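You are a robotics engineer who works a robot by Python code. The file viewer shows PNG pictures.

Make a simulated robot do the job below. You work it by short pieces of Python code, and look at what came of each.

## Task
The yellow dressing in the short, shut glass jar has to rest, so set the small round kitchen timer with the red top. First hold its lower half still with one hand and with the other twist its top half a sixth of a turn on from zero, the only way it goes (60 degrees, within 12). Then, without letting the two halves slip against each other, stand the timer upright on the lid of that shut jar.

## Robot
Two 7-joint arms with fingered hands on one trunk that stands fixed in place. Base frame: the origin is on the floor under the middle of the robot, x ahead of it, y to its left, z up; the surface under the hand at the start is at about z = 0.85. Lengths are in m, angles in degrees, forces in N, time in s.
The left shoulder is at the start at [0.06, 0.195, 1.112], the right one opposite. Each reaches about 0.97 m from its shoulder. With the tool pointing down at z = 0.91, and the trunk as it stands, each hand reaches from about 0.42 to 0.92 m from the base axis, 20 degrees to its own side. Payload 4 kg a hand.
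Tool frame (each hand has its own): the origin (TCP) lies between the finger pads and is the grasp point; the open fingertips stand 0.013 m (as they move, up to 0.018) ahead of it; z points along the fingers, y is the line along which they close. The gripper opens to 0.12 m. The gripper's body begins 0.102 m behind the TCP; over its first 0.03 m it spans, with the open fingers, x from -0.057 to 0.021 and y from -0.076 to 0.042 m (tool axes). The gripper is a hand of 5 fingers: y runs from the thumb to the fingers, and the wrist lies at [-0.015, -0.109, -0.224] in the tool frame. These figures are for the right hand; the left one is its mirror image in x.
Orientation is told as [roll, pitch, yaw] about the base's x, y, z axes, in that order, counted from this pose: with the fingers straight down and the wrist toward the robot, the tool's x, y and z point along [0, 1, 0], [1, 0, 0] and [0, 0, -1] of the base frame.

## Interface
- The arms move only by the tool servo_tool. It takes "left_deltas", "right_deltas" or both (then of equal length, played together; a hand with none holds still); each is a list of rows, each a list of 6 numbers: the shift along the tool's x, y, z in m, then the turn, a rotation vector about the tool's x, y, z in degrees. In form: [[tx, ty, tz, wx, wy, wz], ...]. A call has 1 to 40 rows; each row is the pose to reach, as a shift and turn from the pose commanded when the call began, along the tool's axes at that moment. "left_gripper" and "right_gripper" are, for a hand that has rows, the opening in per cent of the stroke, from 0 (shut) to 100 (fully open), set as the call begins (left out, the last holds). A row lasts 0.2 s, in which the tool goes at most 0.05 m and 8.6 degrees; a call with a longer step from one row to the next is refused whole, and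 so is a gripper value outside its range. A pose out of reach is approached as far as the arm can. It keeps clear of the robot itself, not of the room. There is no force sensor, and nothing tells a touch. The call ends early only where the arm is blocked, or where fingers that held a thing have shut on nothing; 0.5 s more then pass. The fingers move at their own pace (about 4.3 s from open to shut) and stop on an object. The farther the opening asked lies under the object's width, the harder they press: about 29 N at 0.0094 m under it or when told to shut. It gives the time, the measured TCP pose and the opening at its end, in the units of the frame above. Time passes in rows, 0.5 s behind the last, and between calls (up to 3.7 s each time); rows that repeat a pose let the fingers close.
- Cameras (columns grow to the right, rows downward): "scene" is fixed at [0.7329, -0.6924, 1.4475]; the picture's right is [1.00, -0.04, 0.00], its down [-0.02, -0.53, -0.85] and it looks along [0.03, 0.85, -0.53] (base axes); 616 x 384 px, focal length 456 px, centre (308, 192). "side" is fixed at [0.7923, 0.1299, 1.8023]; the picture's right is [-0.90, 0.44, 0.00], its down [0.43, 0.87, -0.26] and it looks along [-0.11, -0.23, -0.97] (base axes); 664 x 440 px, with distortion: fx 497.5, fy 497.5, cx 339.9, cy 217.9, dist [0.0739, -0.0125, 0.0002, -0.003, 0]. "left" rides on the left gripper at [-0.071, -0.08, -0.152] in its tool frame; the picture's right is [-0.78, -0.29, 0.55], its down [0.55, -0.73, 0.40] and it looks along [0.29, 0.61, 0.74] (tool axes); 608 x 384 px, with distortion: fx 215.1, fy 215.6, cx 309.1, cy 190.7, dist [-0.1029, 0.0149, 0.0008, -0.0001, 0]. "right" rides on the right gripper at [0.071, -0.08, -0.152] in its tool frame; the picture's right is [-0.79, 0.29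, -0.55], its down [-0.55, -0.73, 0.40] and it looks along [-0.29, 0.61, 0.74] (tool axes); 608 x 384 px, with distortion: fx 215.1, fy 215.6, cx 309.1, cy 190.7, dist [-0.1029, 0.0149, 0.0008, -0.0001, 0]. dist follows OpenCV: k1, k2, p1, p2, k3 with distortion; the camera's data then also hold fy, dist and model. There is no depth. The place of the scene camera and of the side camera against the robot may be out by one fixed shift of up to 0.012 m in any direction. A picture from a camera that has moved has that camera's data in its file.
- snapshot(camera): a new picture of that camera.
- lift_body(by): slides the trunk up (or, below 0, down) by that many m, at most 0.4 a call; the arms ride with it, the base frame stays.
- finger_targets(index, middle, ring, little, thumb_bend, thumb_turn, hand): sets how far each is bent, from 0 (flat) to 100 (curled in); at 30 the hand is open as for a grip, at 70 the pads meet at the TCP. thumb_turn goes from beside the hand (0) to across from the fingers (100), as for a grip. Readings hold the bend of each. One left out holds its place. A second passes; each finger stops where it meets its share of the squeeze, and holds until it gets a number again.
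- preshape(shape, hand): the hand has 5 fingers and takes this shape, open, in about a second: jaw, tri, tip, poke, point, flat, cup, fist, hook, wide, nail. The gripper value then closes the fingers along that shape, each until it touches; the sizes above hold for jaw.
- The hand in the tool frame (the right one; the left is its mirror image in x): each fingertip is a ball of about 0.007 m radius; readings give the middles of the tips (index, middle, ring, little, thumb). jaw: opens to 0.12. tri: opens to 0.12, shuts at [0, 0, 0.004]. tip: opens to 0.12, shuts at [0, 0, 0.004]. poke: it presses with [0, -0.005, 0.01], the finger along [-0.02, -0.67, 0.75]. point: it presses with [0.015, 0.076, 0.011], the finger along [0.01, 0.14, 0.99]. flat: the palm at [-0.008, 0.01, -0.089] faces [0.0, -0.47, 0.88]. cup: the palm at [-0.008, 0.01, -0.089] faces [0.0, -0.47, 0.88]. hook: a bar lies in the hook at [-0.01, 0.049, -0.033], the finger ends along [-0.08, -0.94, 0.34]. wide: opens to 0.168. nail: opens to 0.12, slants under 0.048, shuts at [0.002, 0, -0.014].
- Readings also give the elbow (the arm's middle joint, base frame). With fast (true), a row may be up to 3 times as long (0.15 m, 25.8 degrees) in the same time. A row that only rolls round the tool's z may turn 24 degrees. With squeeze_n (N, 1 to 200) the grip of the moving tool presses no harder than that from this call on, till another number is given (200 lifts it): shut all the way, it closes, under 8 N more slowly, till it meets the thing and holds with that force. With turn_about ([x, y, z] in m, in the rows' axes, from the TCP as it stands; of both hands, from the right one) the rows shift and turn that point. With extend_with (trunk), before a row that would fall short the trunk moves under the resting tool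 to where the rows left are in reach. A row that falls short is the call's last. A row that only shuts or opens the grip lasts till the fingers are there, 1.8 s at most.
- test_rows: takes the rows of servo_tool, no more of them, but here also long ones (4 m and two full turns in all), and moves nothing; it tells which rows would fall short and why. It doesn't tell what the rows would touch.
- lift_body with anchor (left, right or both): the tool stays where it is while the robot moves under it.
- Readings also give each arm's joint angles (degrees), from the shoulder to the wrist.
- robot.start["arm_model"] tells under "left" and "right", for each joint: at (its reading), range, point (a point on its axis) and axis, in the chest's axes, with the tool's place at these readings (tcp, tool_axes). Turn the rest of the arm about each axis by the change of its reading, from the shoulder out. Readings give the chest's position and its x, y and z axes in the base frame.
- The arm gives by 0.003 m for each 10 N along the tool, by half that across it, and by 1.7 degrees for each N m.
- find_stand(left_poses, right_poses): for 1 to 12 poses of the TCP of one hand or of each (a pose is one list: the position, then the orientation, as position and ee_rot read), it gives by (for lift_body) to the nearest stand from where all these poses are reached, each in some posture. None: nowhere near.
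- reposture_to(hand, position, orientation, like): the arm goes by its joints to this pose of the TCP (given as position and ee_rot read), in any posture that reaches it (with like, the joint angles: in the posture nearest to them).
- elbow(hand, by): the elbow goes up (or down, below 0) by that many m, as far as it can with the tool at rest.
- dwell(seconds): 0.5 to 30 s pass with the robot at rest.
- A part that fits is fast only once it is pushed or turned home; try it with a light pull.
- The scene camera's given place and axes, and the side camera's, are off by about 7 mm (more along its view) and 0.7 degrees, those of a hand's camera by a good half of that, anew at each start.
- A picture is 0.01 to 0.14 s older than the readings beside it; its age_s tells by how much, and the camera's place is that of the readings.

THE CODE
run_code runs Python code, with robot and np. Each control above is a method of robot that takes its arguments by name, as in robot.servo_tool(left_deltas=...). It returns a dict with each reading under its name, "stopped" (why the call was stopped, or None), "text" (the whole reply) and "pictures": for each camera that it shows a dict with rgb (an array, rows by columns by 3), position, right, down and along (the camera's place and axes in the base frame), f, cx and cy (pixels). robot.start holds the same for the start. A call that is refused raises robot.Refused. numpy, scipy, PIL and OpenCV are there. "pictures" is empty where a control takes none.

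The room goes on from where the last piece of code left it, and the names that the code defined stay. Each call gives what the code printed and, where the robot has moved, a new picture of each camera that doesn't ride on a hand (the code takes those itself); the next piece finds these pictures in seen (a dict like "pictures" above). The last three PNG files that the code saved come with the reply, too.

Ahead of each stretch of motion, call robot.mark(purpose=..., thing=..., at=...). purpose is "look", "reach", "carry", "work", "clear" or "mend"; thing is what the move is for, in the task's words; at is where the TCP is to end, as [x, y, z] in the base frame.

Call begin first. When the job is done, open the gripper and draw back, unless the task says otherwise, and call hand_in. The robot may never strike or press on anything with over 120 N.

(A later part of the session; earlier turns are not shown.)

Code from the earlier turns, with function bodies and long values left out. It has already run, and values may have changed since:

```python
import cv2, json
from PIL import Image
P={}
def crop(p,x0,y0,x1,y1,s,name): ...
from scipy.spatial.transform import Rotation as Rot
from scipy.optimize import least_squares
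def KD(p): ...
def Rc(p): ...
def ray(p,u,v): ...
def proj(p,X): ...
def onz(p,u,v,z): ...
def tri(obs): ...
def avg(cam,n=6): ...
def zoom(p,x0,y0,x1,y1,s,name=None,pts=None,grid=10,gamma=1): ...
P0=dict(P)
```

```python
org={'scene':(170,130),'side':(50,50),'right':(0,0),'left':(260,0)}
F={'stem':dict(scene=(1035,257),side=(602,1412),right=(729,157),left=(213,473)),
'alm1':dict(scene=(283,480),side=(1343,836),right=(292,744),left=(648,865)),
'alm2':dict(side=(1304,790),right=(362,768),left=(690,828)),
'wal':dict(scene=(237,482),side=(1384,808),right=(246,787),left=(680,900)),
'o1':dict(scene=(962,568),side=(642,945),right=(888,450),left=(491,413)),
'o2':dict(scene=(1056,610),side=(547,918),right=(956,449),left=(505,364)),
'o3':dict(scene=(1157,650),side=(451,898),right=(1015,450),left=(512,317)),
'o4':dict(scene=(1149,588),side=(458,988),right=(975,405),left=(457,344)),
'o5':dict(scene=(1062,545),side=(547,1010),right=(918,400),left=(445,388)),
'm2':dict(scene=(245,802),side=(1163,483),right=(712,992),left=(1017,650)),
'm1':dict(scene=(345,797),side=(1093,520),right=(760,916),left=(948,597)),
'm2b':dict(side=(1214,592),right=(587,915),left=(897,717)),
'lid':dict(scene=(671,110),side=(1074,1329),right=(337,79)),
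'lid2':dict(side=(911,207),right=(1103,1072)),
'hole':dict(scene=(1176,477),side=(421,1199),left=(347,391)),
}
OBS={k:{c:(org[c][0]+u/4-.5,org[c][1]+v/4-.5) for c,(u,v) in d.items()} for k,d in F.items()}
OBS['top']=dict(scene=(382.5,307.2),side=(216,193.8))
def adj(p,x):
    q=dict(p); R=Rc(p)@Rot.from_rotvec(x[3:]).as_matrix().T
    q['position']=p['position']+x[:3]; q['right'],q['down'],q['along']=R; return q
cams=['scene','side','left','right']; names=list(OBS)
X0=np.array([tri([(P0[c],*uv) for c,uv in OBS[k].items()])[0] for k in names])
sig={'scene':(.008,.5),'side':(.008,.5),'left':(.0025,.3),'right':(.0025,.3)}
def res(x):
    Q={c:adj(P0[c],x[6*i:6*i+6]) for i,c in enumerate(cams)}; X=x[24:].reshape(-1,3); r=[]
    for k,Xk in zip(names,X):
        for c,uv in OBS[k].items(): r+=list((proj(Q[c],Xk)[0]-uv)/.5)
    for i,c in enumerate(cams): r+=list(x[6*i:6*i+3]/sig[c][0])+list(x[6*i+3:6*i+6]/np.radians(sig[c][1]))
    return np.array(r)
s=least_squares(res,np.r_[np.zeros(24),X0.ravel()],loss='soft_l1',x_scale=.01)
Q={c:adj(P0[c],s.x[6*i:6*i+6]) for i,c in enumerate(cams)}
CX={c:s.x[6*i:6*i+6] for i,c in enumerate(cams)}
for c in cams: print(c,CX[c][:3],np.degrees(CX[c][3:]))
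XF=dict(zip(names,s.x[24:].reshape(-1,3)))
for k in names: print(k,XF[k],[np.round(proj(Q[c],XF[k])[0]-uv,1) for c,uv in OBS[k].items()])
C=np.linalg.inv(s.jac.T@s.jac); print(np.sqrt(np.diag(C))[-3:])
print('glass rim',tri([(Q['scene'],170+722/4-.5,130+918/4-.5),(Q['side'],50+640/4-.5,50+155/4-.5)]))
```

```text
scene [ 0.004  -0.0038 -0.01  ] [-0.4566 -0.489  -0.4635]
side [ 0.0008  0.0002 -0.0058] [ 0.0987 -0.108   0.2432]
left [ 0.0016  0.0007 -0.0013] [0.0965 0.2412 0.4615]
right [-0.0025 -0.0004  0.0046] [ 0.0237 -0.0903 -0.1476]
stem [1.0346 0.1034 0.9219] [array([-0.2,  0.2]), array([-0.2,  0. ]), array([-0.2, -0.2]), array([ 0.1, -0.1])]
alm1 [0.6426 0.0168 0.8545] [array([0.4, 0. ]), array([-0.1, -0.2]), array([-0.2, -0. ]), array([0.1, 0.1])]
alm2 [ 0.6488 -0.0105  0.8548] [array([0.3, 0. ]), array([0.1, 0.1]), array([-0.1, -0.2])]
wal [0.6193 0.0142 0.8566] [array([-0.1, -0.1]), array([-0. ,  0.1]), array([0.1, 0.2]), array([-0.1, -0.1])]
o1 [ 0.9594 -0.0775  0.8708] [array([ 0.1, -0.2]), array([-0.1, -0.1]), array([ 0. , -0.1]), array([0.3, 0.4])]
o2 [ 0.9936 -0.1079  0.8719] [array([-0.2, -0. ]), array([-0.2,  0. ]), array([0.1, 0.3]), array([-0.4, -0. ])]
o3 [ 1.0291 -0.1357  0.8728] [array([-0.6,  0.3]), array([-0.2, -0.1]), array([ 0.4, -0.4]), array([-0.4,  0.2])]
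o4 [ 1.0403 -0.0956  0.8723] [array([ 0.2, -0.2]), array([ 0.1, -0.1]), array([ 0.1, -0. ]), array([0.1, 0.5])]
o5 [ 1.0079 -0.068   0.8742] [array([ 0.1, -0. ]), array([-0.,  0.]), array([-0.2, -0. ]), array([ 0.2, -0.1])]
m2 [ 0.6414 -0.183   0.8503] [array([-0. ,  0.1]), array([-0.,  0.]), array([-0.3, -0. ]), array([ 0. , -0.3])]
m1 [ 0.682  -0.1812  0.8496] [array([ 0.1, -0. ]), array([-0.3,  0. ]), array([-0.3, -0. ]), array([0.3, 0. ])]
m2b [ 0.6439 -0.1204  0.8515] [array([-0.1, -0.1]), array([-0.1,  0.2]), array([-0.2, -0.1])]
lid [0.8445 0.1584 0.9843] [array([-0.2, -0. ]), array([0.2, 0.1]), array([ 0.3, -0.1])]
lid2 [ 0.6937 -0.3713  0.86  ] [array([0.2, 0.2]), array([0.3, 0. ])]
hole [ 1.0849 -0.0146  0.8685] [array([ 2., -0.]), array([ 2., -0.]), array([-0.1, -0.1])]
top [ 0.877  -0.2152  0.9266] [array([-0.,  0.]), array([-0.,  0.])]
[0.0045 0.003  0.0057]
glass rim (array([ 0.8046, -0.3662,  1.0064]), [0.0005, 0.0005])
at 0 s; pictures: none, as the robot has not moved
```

```python
def circ(c,r,z,n=60):
    a=np.linspace(0,2*np.pi,n,endpoint=False); return np.c_[c[0]+r*np.cos(a),c[1]+r*np.sin(a),np.full(n,z)]
T=XF['top'].copy()
def tmodel(T): return np.vstack([circ(T,.0195,T[2]),circ(T,.031,T[2]-.0135),circ(T,.031,T[2]-.029),circ(T,.028,T[2]-.063)])
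m=tmodel(T)
ims=[zoom(Q['left'],415,45,480,110,12,pts=m,gamma=1.5),zoom(Q['right'],225,125,290,190,12,pts=m,gamma=1.5),zoom(Q['scene'],350,290,415,355,12,pts=m,gamma=2),zoom(Q['side'],185,170,250,235,12,pts=m)]
Image.fromarray(np.vstack([np.hstack(ims[:2]),np.hstack(ims[2:])])).save('a.png')
R0=np.array([[0,1,0],[1,0,0],[0,0,-1.]]).T
def Rof(e): return Rot.from_euler('xyz',e,degrees=True).as_matrix()@R0
def eof(R): return Rot.from_matrix(R@R0.T).as_euler('xyz',degrees=True)
def tips(r,h): return np.array(r[h+'_position'])+np.array(r[h+'_fingertips'])@Rof(r[h+'_ee_rot']).T
S=robot.start
tp=np.vstack([tips(S,'left'),tips(S,'right')])
zoom(Q['scene'],110,20,300,250,6,'b.png',pts=tp,gamma=.7)
Image.fromarray(np.vstack([zoom(Q['side'],230,0,380,90,8,pts=tp,gamma=.7),zoom(Q['side'],420,240,570,330,8,pts=tp,gamma=.7)])).save('c.png')
for nm,uv in dict(b1=(262,151),b2=(58,238),b3=(399,432),shr1=(251,272),shr2=(284,290),shr3=(296,316),heap=(235,325)).items(): print(nm,onz(Q['side'],*uv,.863))
print('plate',onz(Q['side'],344,184,.865),onz(Q['side'],300,184,.865))
print('pointer',onz(Q['left'],439,87.5,.893),onz(Q['side'],232,209.5,.893))
```

```text
b1 [ 0.7665 -0.2838  0.863 ]
b2 [ 1.1784 -0.2865  0.863 ]
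b3 [0.7611 0.2966 0.863 ]
shr1 [ 0.8827 -0.0694  0.863 ]
shr2 [ 0.841  -0.0115  0.863 ]
shr3 [0.8405 0.0415 0.863 ]
heap [0.9467 0.0072 0.863 ]
plate [ 0.6495 -0.1492  0.865 ] [ 0.7275 -0.1869  0.865 ]
pointer [ 0.8664 -0.1879  0.893 ] [ 0.8652 -0.187   0.893 ]
at 0 s; pictures: a.png, b.png, c.png
```

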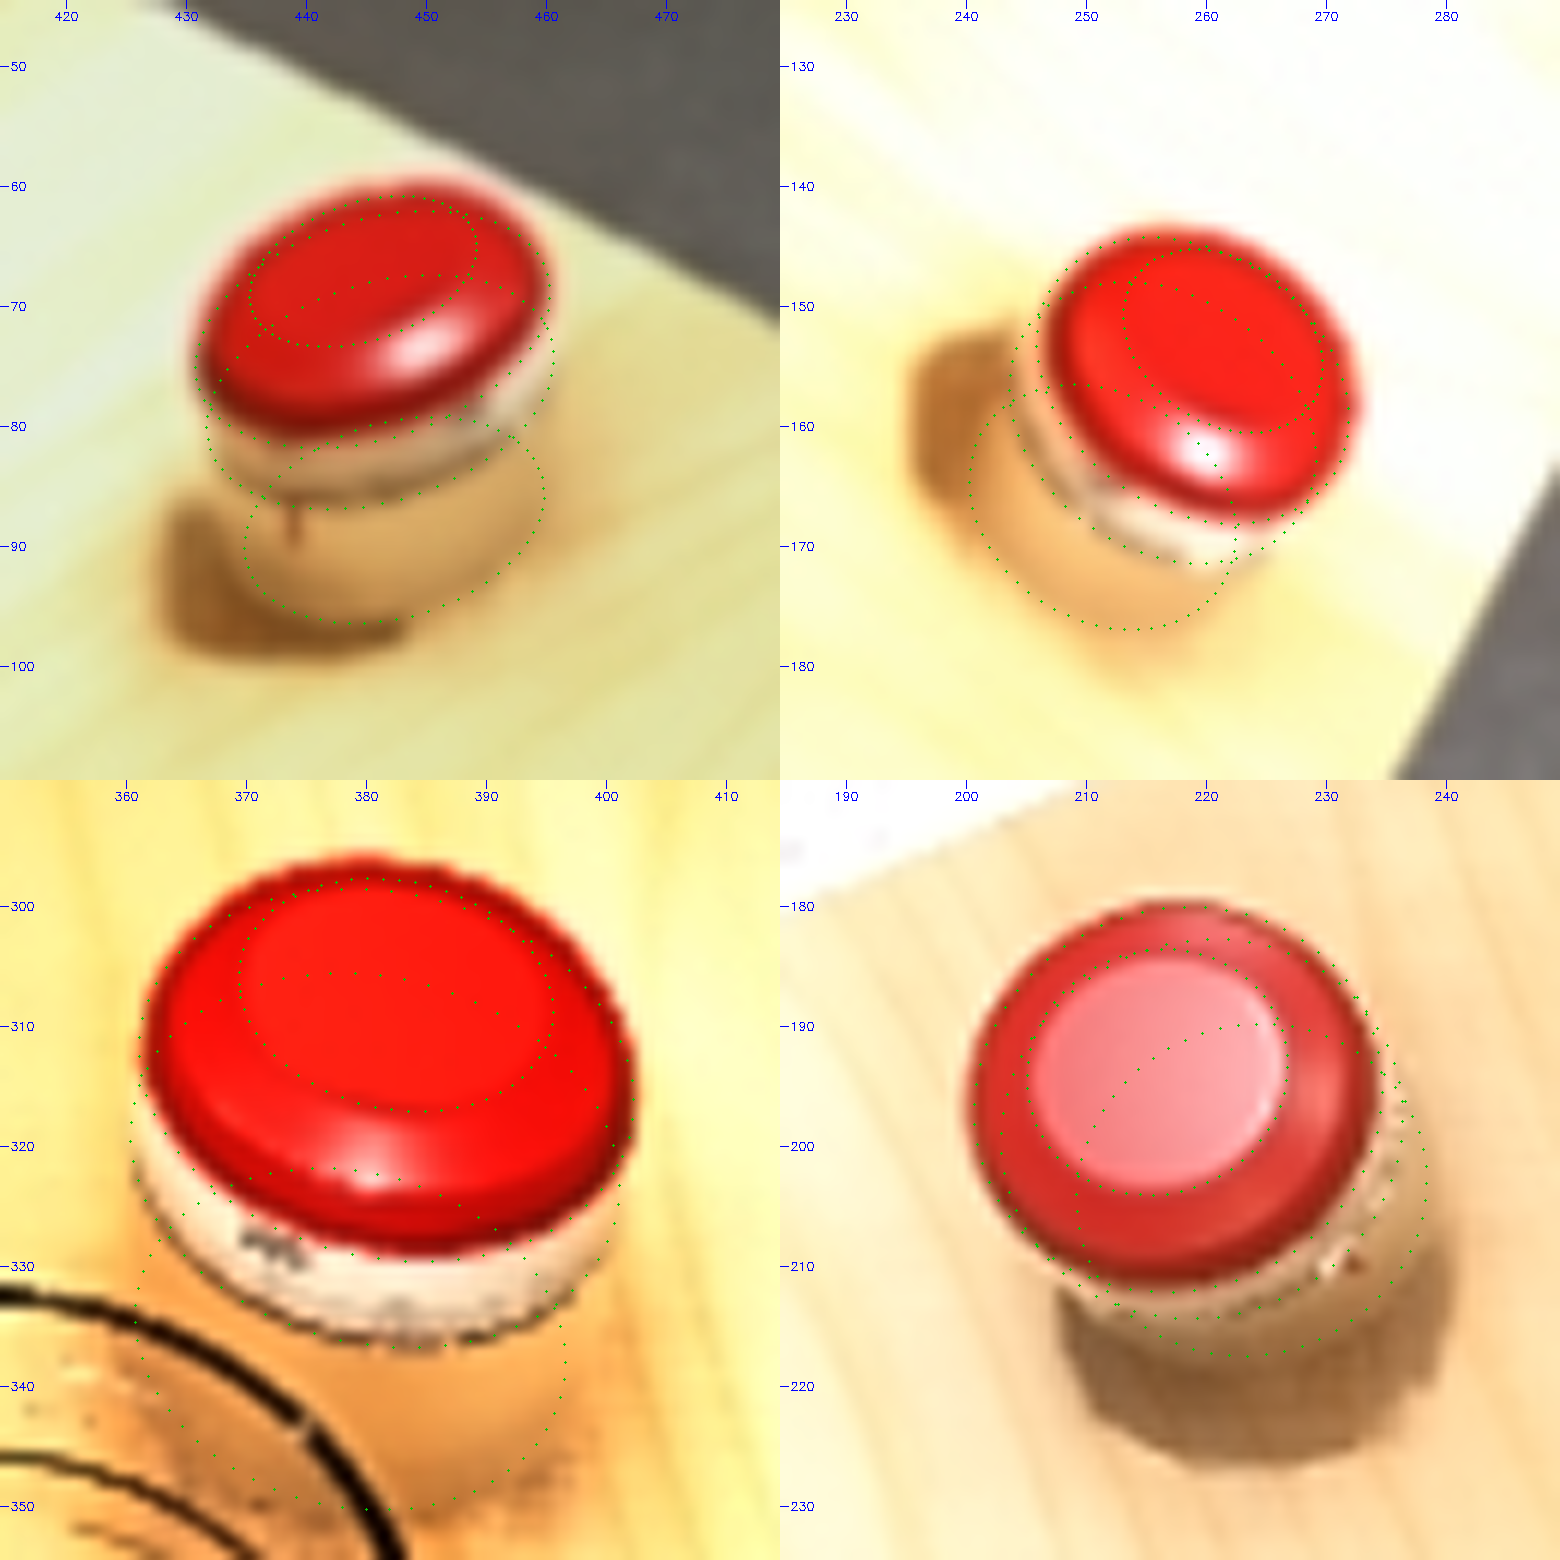

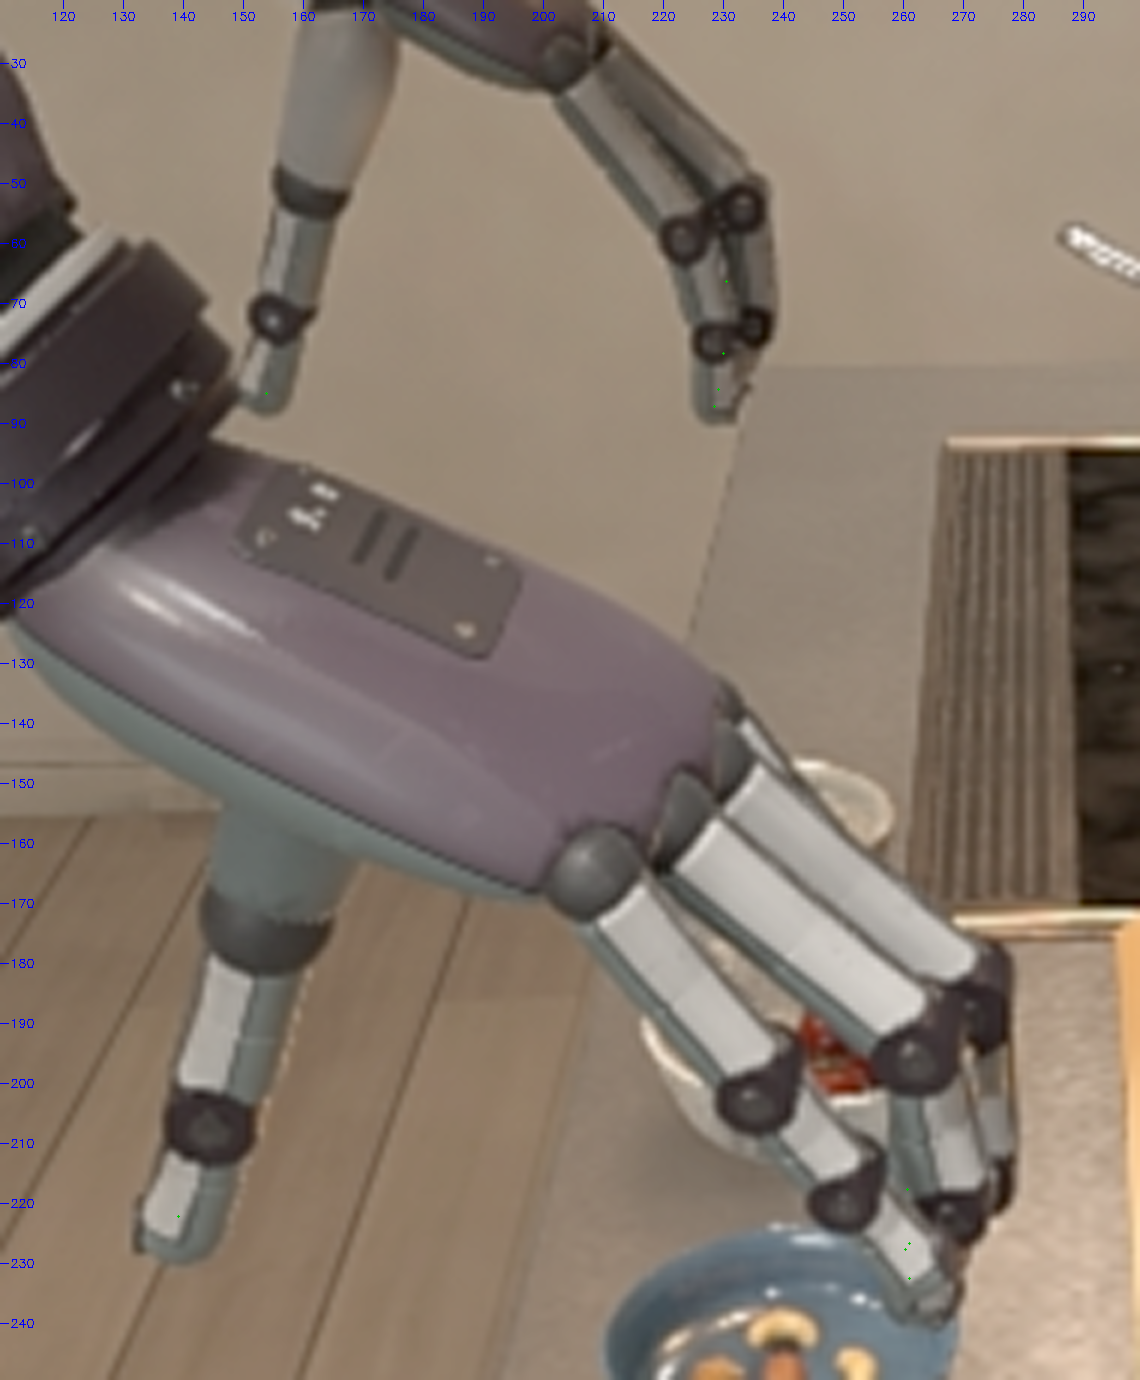

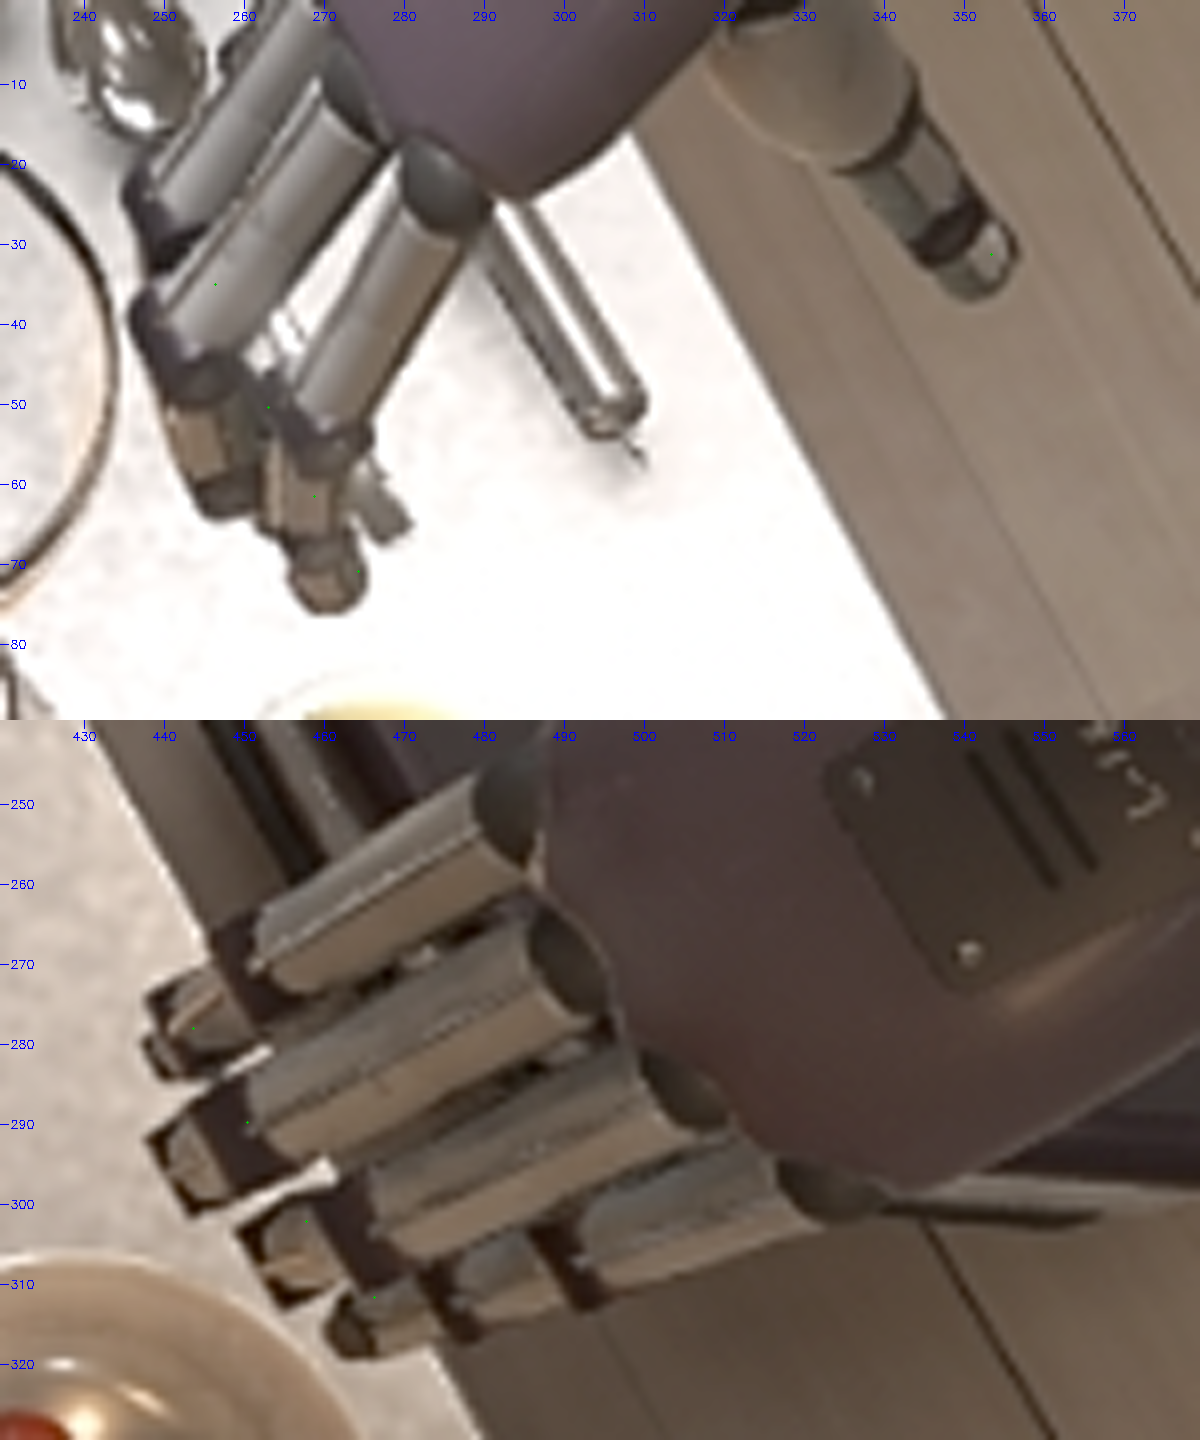

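```python
AM=robot.start['arm_model']
def fk(h,q,chest=None,axes=None):
    m=AM[h]; R=np.eye(3); t=np.zeros(3); pts=[]
    for i in range(7):
        p=np.array(m['point'][i]); a=np.array(m['axis'][i]); a=a/np.linalg.norm(a)
        pts.append(R@p+t)
        Ri=cv2.Rodrigues(a*np.radians(q[i]-m['at'][i]))[0]
        t=R@(p-Ri@p)+t; R=R@Ri
    pts.append(R@np.array(m['tcp'])+t)
    A=np.array(S['chest axes']).T if axes is None else axes; c=np.array(S['chest position']) if chest is None else chest
    return np.array(pts)@A.T+c, A@R@np.array(m['tool_axes']).T
for h in ['left','right']:
    pts,R=fk(h,S[h+'_joint angles']); print(pts[-1],S[h+'_position'],pts[3],S[h+'_elbow'])
for e in [2,10,15,20,25,30,40,50,60]:
    q=list(S['right_joint angles']); q[3]=e; pts,R=fk('right',q); print(e,np.linalg.norm(pts[5]-pts[1]))
def Rside(h,al,th):
    # fingers point to azimuth al, th below level; index side up
    al,th=np.radians([al,th]); z=np.array([np.cos(al)*np.cos(th),np.sin(al)*np.cos(th),-np.sin(th)])
    up=np.array([np.cos(al)*np.sin(th),np.sin(al)*np.sin(th),np.cos(th)])
    x=up if h=='right' else -up
    return np.c_[x,np.cross(z,x),z]
for th in [30,35,40,45]:
  for al in [-50,-60,-70,-80]:
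    R=Rside('left',al,th); w=np.array([.875,-.215,.886])+R@[.015,-.109,-.224]
    print(th,al,w,round(np.linalg.norm(w-[.06,.195,1.112]),3),round(np.linalg.norm((w-[.06,.195,1.112])[:2]),3))
for yaw in [-40,-30,0,30,60]:
    w=np.array([.875,-.215,.913])+Rof([0,0,yaw])@[-.015,-.109,-.224]; print(yaw,np.linalg.norm(w-[.06,-.195,1.112]))
zoom(Q['side'],420,60,664,330,5,'a.png',gamma=.55,pts=np.array([P0['left']['position']]),grid=20)
zoom(Q['scene'],0,0,300,250,5,'b.png',gamma=.6,pts=np.vstack([P0['right']['position'],fk('right',S['right_joint angles'])[0][5:]]),grid=20)
```

```text
[0.565  0.115  1.1642] [0.5675, 0.1149, 1.1612] [0.128  0.2819 1.4494] [0.1264, 0.2822, 1.4468]
[ 0.6384 -0.2779  1.1421] [0.6402, -0.2774, 1.1401] [ 0.171  -0.2948  1.4341] [0.1703, -0.293, 1.4334]
2 0.7108910640470159
10 0.7160006579169036
15 0.7174340417616017
20 0.7175096885915193
25 0.716227451809971
30 0.7135898149081524
40 0.7042713981576297
50 0.6896266629992123
60 0.669769263796262
30 -50 [ 0.662  -0.1307  0.985 ] 0.696 0.684
30 -60 [ 0.6799 -0.095   0.985 ] 0.696 0.684
30 -70 [ 0.7037 -0.0629  0.985 ] 0.705 0.693
30 -80 [ 0.7327 -0.0355  0.985 ] 0.722 0.711
35 -50 [ 0.668  -0.1379  1.0022] 0.702 0.693
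35 -60 [ 0.6846 -0.1031  1.0022] 0.701 0.692
35 -70 [ 0.7069 -0.0718  1.0022] 0.708 0.7
35 -80 [ 0.7343 -0.0448  1.0022] 0.724 0.716
40 -50 [ 0.675  -0.1462  1.0185] 0.71 0.703
40 -60 [ 0.69   -0.1125  1.0185] 0.707 0.701
40 -70 [ 0.7106 -0.082   1.0185] 0.713 0.707
40 -80 [ 0.7362 -0.0554  1.0185] 0.727 0.721
45 -50 [ 0.6829 -0.1556  1.0338] 0.719 0.715
45 -60 [ 0.6961 -0.1231  1.0338] 0.716 0.711
45 -70 [ 0.7148 -0.0935  1.0338] 0.72 0.716
45 -80 [ 0.7383 -0.0675  1.0338] 0.732 0.727
-40 0.7233213666288679
-30 0.713865450734163
0 0.7073089848149816
30 0.7337669124128516
60 0.7834355058861129
at 0 s; pictures: a.png, b.png
```

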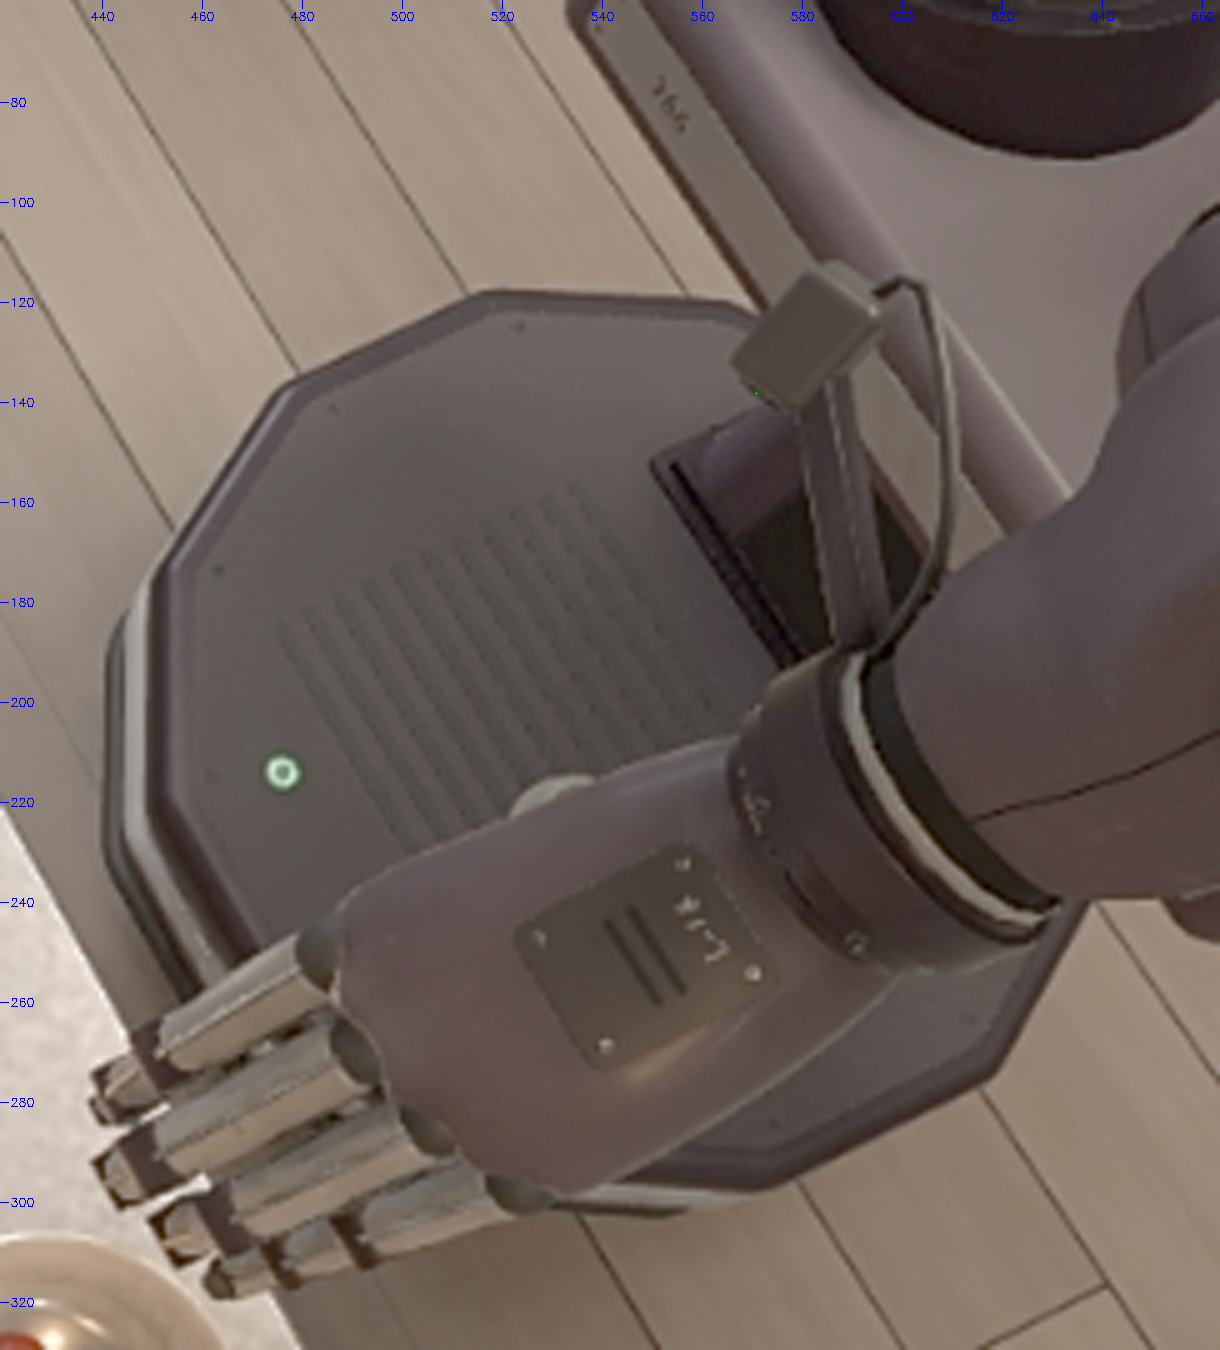

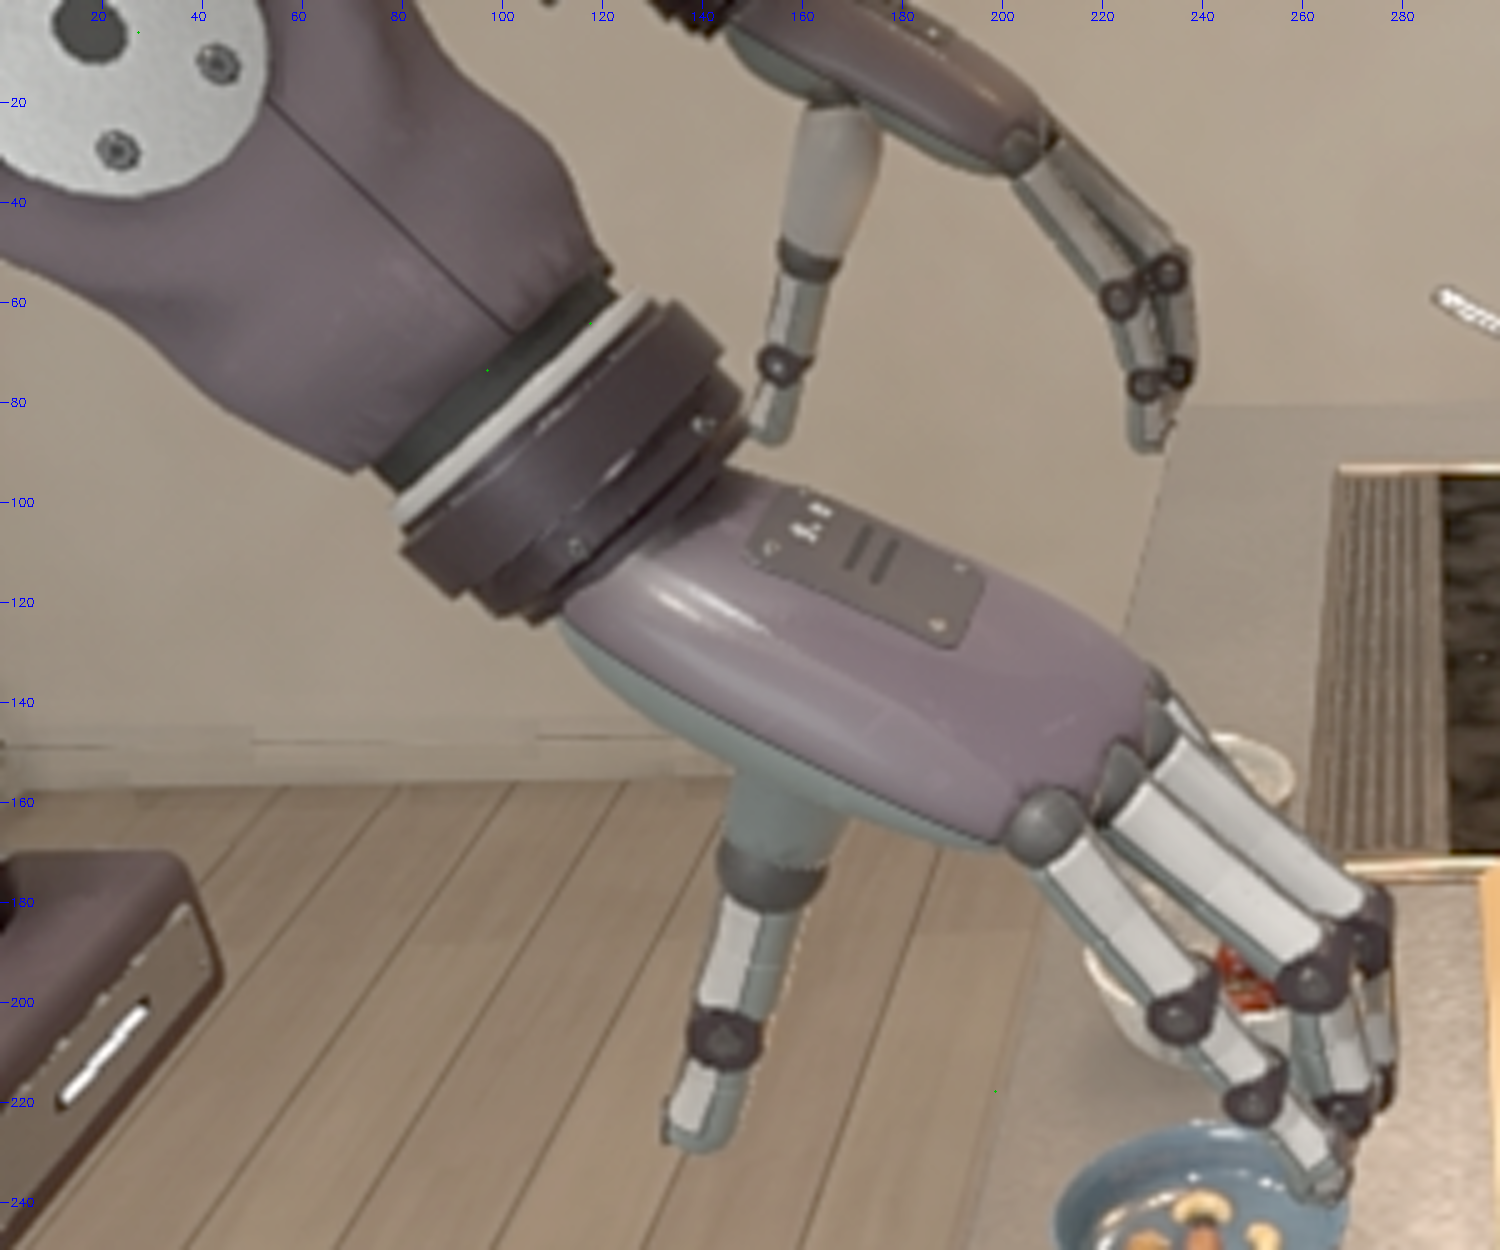

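```python
robot.mark(purpose='reach',thing='lower half of the kitchen timer',at=[.875,-.215,.889])
r=robot.preshape(shape='tri',hand='left'); print(r['text'])
ps=avg('scene',3); pl=avg('left',3)
def fix(p,c): return adj(p,CX[c])
zoom(fix(ps,'scene'),120,0,260,110,8,'a.png',pts=tips(r,'left'),gamma=.6)
zoom(pl,0,60,420,384,3,'b.png',pts=tips(r,'left'),gamma=.6,grid=20)
zoom(fix(avg('side',3),'side'),420,220,570,340,8,'c.png',pts=tips(r,'left'),gamma=.6)
```

```text
t: 0.9
left_position: [0.5675, 0.1146, 1.1614]
left_ee_rot: [-0.1, 0.1, 0.0]
left_width: 0.12
left_shape: tri
left_bend: [30.0, 30.0, 92.0, 92.0, 30.0, 97.0]
left_fingertips: [[-0.0089, 0.0672, 0.0053], [0.0089, 0.0668, 0.0055], [0.0238, -0.0119, -0.0602], [0.0375, -0.0117, -0.0672], [-0.0001, -0.0666, 0.0012]]
left_joint angles: [-25.7, 6.3, 1.3, 115.2, -50.8, 42.1, 54.3]
left_elbow: [0.1264, 0.2822, 1.4468]
right_position: [0.6403, -0.2777, 1.1401]
right_ee_rot: [0.0, 0.0, 0.1]
right_width: 0.1197
right_shape: jaw
right_bend: [30.0, 30.0, 30.0, 30.0, 30.0, 97.0]
right_fingertips: [[0.0065, 0.0665, 0.0049], [-0.0109, 0.0675, 0.0047], [-0.028, 0.0683, -0.0003], [-0.0431, 0.0689, -0.0179], [-0.0004, -0.0674, 0.0025]]
right_joint angles: [-9.8, 12.3, -4.4, 99.7, -33.1, 35.4, 20.7]
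right_elbow: [0.1703, -0.293, 1.4334]
trunk travel left (down, up): [-0.534, 0.056]
chest position: [0.0021, -0.0003, 1.1124]
chest axes: [[1.0, 0.0, -0.0016], [0.0, 1.0, 0.0003], [0.0016, -0.0003, 1.0]]
at 1 s; pictures: scene, side, a.png, b.png, c.png
```

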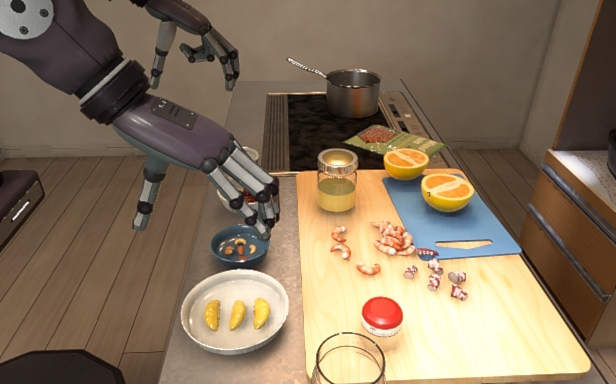

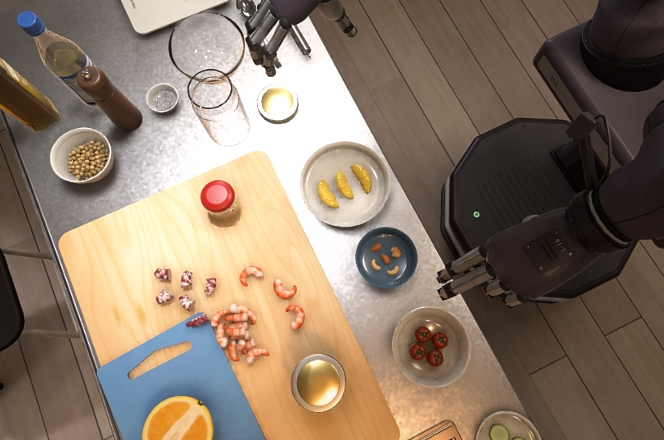

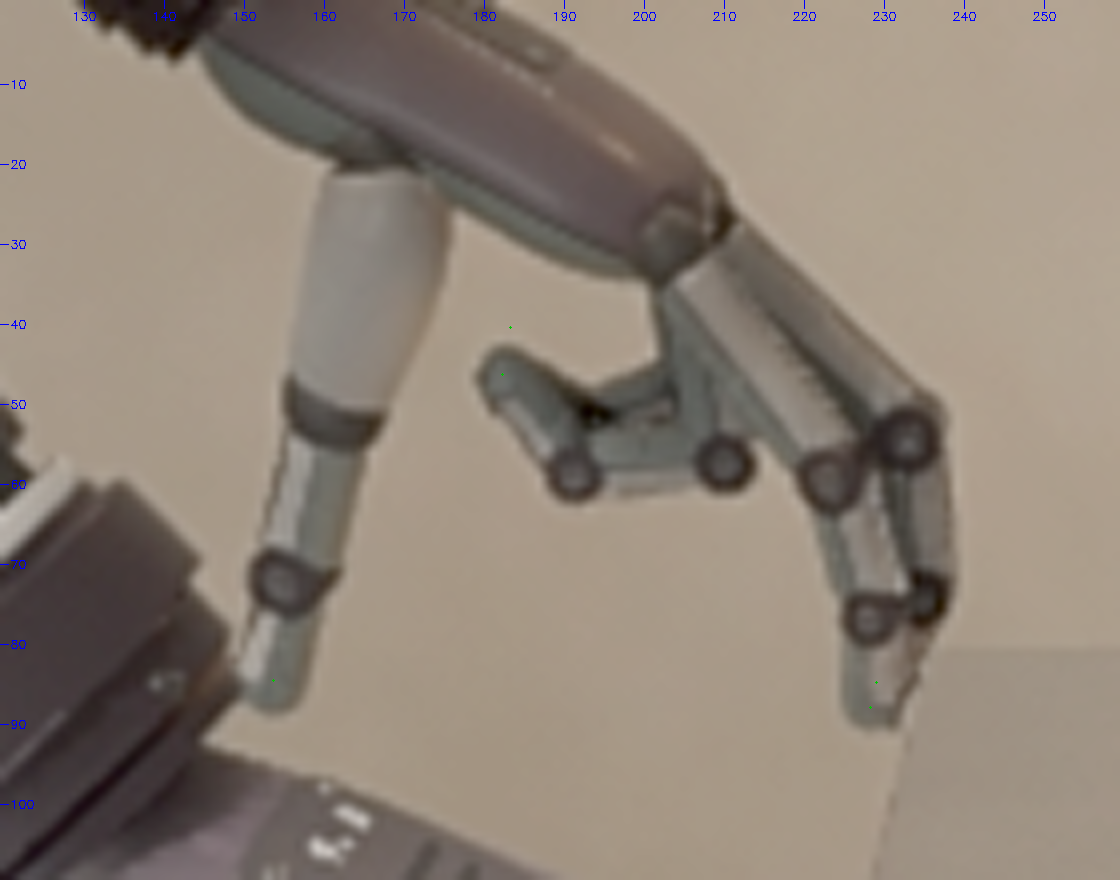

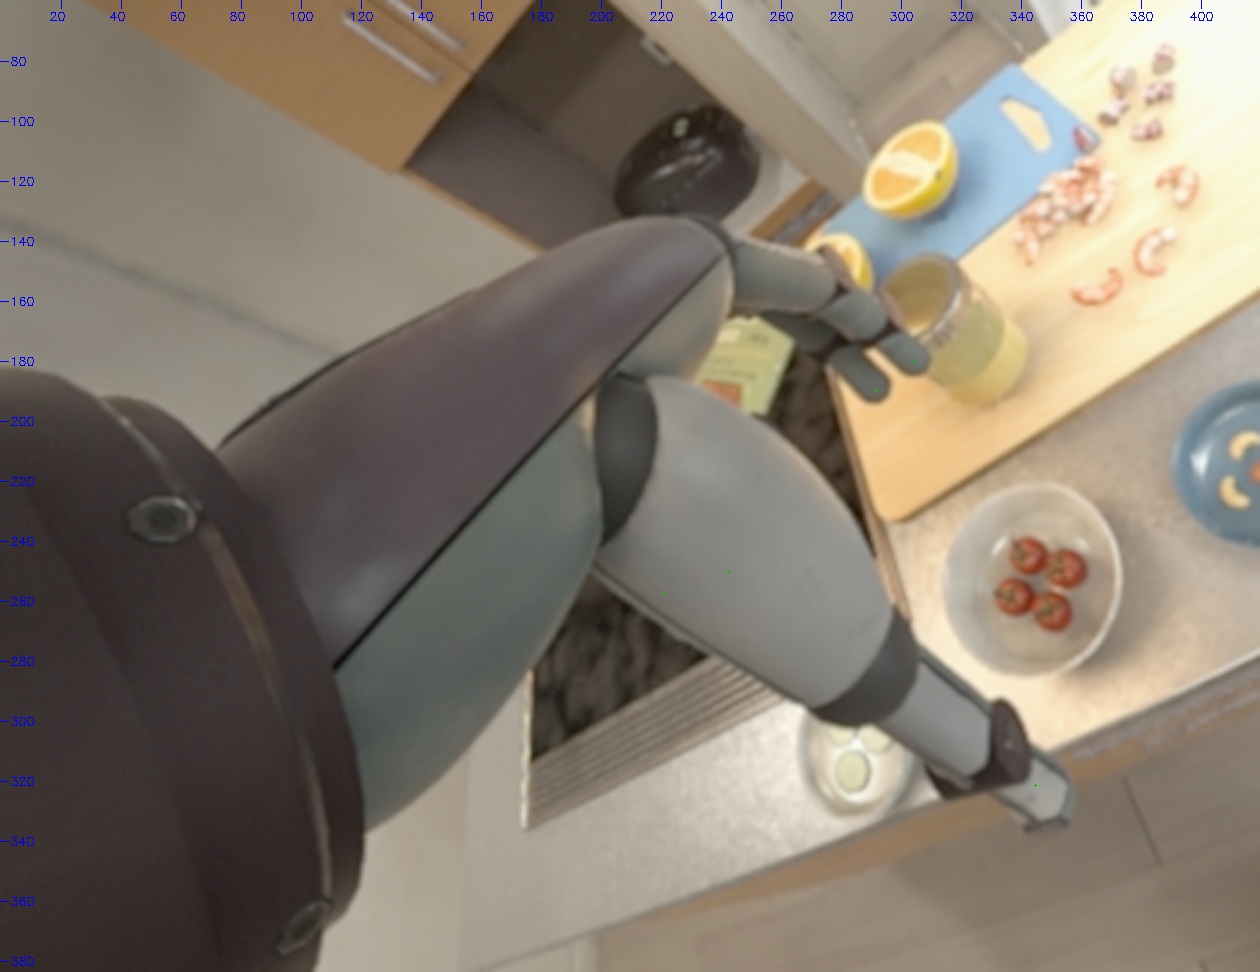

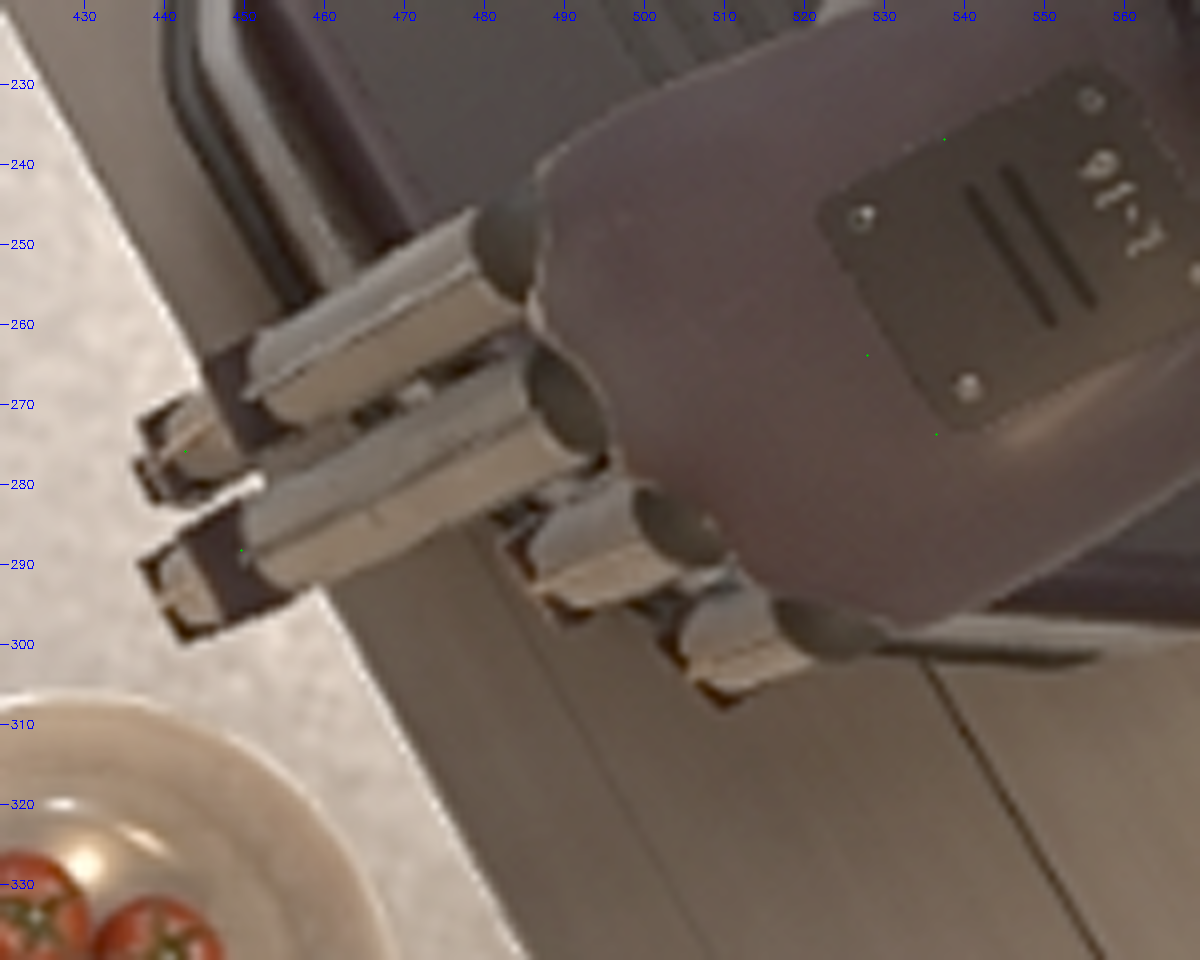

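```python
from scipy.spatial.transform import Slerp
from scipy.interpolate import CubicSpline
CMD={'left':(np.array([.5675,.1148,1.1613]),Rof([-.05,.05,0])),'right':(np.array([.6402,-.2775,1.1401]),Rof([0,0,.05]))}
def rows_of(h,poses):
    p0,Ra=CMD[h]
    return [list(map(float,np.r_[Ra.T@(p-p0),np.degrees(Rot.from_matrix(Ra.T@R).as_rotvec())])) for p,R in poses]
def ease(n):
    t=np.arange(1,n+1)/n; return .35*t+.65*(3*t**2-2*t**3)
def path(h,p1,R1,n,via=None,rot_end=1.0):
    p0,Ra=CMD[h]; p1=np.array(p1,float); sl=Slerp([0,1],Rot.from_matrix([Ra,R1])); out=[]
    cp=[p0]+([] if via is None else [np.array(v,float) for v in via])+[p1]
    for s in ease(n):
        c=list(cp)
        while len(c)>1: c=[a*(1-s)+b*s for a,b in zip(c[:-1],c[1:])]
        out.append((c[0],sl(min(1,s/rot_end)).as_matrix()))
    return out
def go(left=None,right=None,**kw):
    global last
    a={}
    if left: a['left_deltas']=rows_of('left',left)
    if right: a['right_deltas']=rows_of('right',right)
    r=robot.servo_tool(**a,**kw); last=r
    if left: CMD['left']=left[-1]
    if right: CMD['right']=right[-1]
    print('stopped',r['stopped'],'t',r['t'],'chest',r['chest position'])
    for h in ['left','right']:
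        print(h,r[h+'_position'],r[h+'_ee_rot'],'err',np.array(r[h+'_position'])-CMD[h][0],np.degrees(Rot.from_matrix(Rof(r[h+'_ee_rot'])@CMD[h][1].T).as_rotvec()).round(2),'w',r[h+'_width'],r[h+'_joint angles'],r[h+'_elbow'])
    return r
T=np.array([.875,-.215,.9266]); J=np.array([.8425,.1584,.9843])
RG=Rside('right',43,60)
C0=np.array([.80,-.08])
seq=[(np.r_[T[:2],.96],RG),(np.r_[T[:2],.9145],RG),(np.r_[T[:2],.96],RG),(np.r_[C0,1.05],Rside('right',88,60)),(np.r_[C0,1.05],Rside('right',28,60)),(np.r_[J[:2],1.06],Rside('right',62,60)),(np.r_[J[:2],1.035],Rside('right',62,60))]
print(robot.test_rows(right_deltas=rows_of('right',seq))['text'])
RL=Rside('left',-65,-5)
seqL=[(np.r_[C0,1.015]-.085*RL[:,2],RL),(np.r_[C0,1.015],RL)]
print(robot.test_rows(left_deltas=rows_of('left',seqL))['text'])
for th in [70,65,62,60,57]:
    print(th,robot.find_stand(right_poses=[list(map(float,np.r_[J[:2],1.055,eof(Rside('right',155-np.degrees(np.arctan2(.224*np.cos(np.radians(th))+.015*np.sin(np.radians(th)),.109))-41,th))]))])['text'])
```

```text
right hand would fall short: row 6, 7 (row 6: the arm would meet the other arm; short by 0.108 m and 15.0 degrees; the last pose is in reach with the trunk moved by -0.05 m; with extend_with the robot looks for a place from which the rows are in reach)
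right fingertips at the last pose, as now bent (base frame): [[0.904, 0.133, 1.035], [0.897, 0.12, 1.026], [0.89, 0.105, 1.022], [0.881, 0.085, 1.03], [0.783, 0.19, 1.034]]
every row is in reach
left fingertips at the last pose, as now bent (base frame): [[0.861, -0.055, 1.026], [0.861, -0.056, 1.008], [0.764, -0.032, 0.987], [0.761, -0.027, 0.972], [0.738, -0.109, 1.016]]
70 by: None
65 by: None
62 by: None
60 by: None
57 by: None
at 1 s; pictures: scene, side
```

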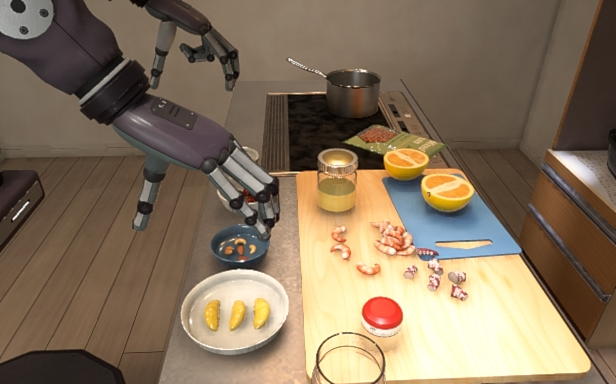

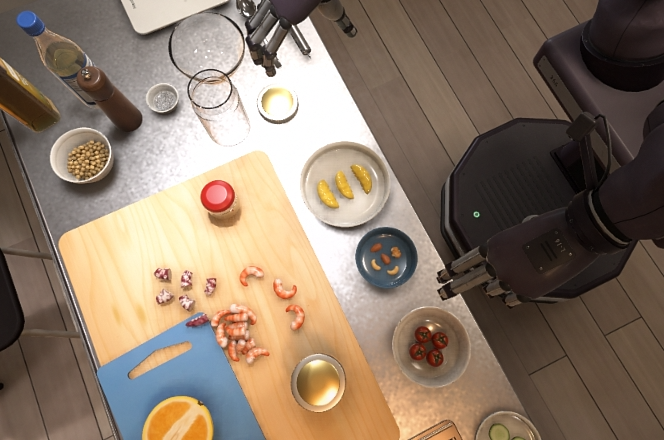

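```python
for th in [70,67,65,62,60,57]:
    al=204-90-np.degrees(np.arctan2(.224*np.cos(np.radians(th))+.015*np.sin(np.radians(th)),.109))
    R=Rside('right',al,th)
    print(th,round(al),[round(np.linalg.norm(np.r_[J[:2],z]+R@[-.015,-.109,-.224]-[.06,-.195,1.112]),3) for z in (1.035,1.06)],robot.find_stand(right_poses=[list(map(float,np.r_[J[:2],z,eof(R)])) for z in (1.035,1.06)],left_poses=[list(map(float,np.r_[.62,.28,1.02,eof(Rside('left',-55,0))]))]*2)['text'],robot.find_stand(right_poses=[list(map(float,np.r_[J[:2],z,eof(R)])) for z in (1.035,1.06)])['text'])
    # same distance, mirrored to free side
    a=np.radians(-24.25); Rz=Rot.from_euler('z',a).as_matrix(); sh=np.array([.06,-.195,0])
    print('   ',robot.test_rows(right_deltas=rows_of('right',[(sh+Rz@(np.r_[J[:2],z]-sh),Rz@R) for z in (1.035,1.06)]))['text'].split('\n')[0])
```

```text
70 74 [np.float64(0.728), np.float64(0.733)] by: None by: None
    right hand would fall short: row 1, 2 (row 1: the arm is stretched; short by 0.008 m and 1.0 degrees; the last pose is in reach with the trunk moved by 0.05 m; with extend_with the robot looks for a place from which the rows are in reach)
67 71 [np.float64(0.72), np.float64(0.725)] by: None by: None
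    every row is in reach
65 69 [np.float64(0.715), np.float64(0.72)] by: None by: None
    every row is in reach
62 67 [np.float64(0.707), np.float64(0.711)] by: None by: None
    every row is in reach
60 65 [np.float64(0.701), np.float64(0.706)] by: None by: None
    every row is in reach
57 63 [np.float64(0.693), np.float64(0.697)] by: None by: None
    every row is in reach
at 1 s; pictures: scene, side
```

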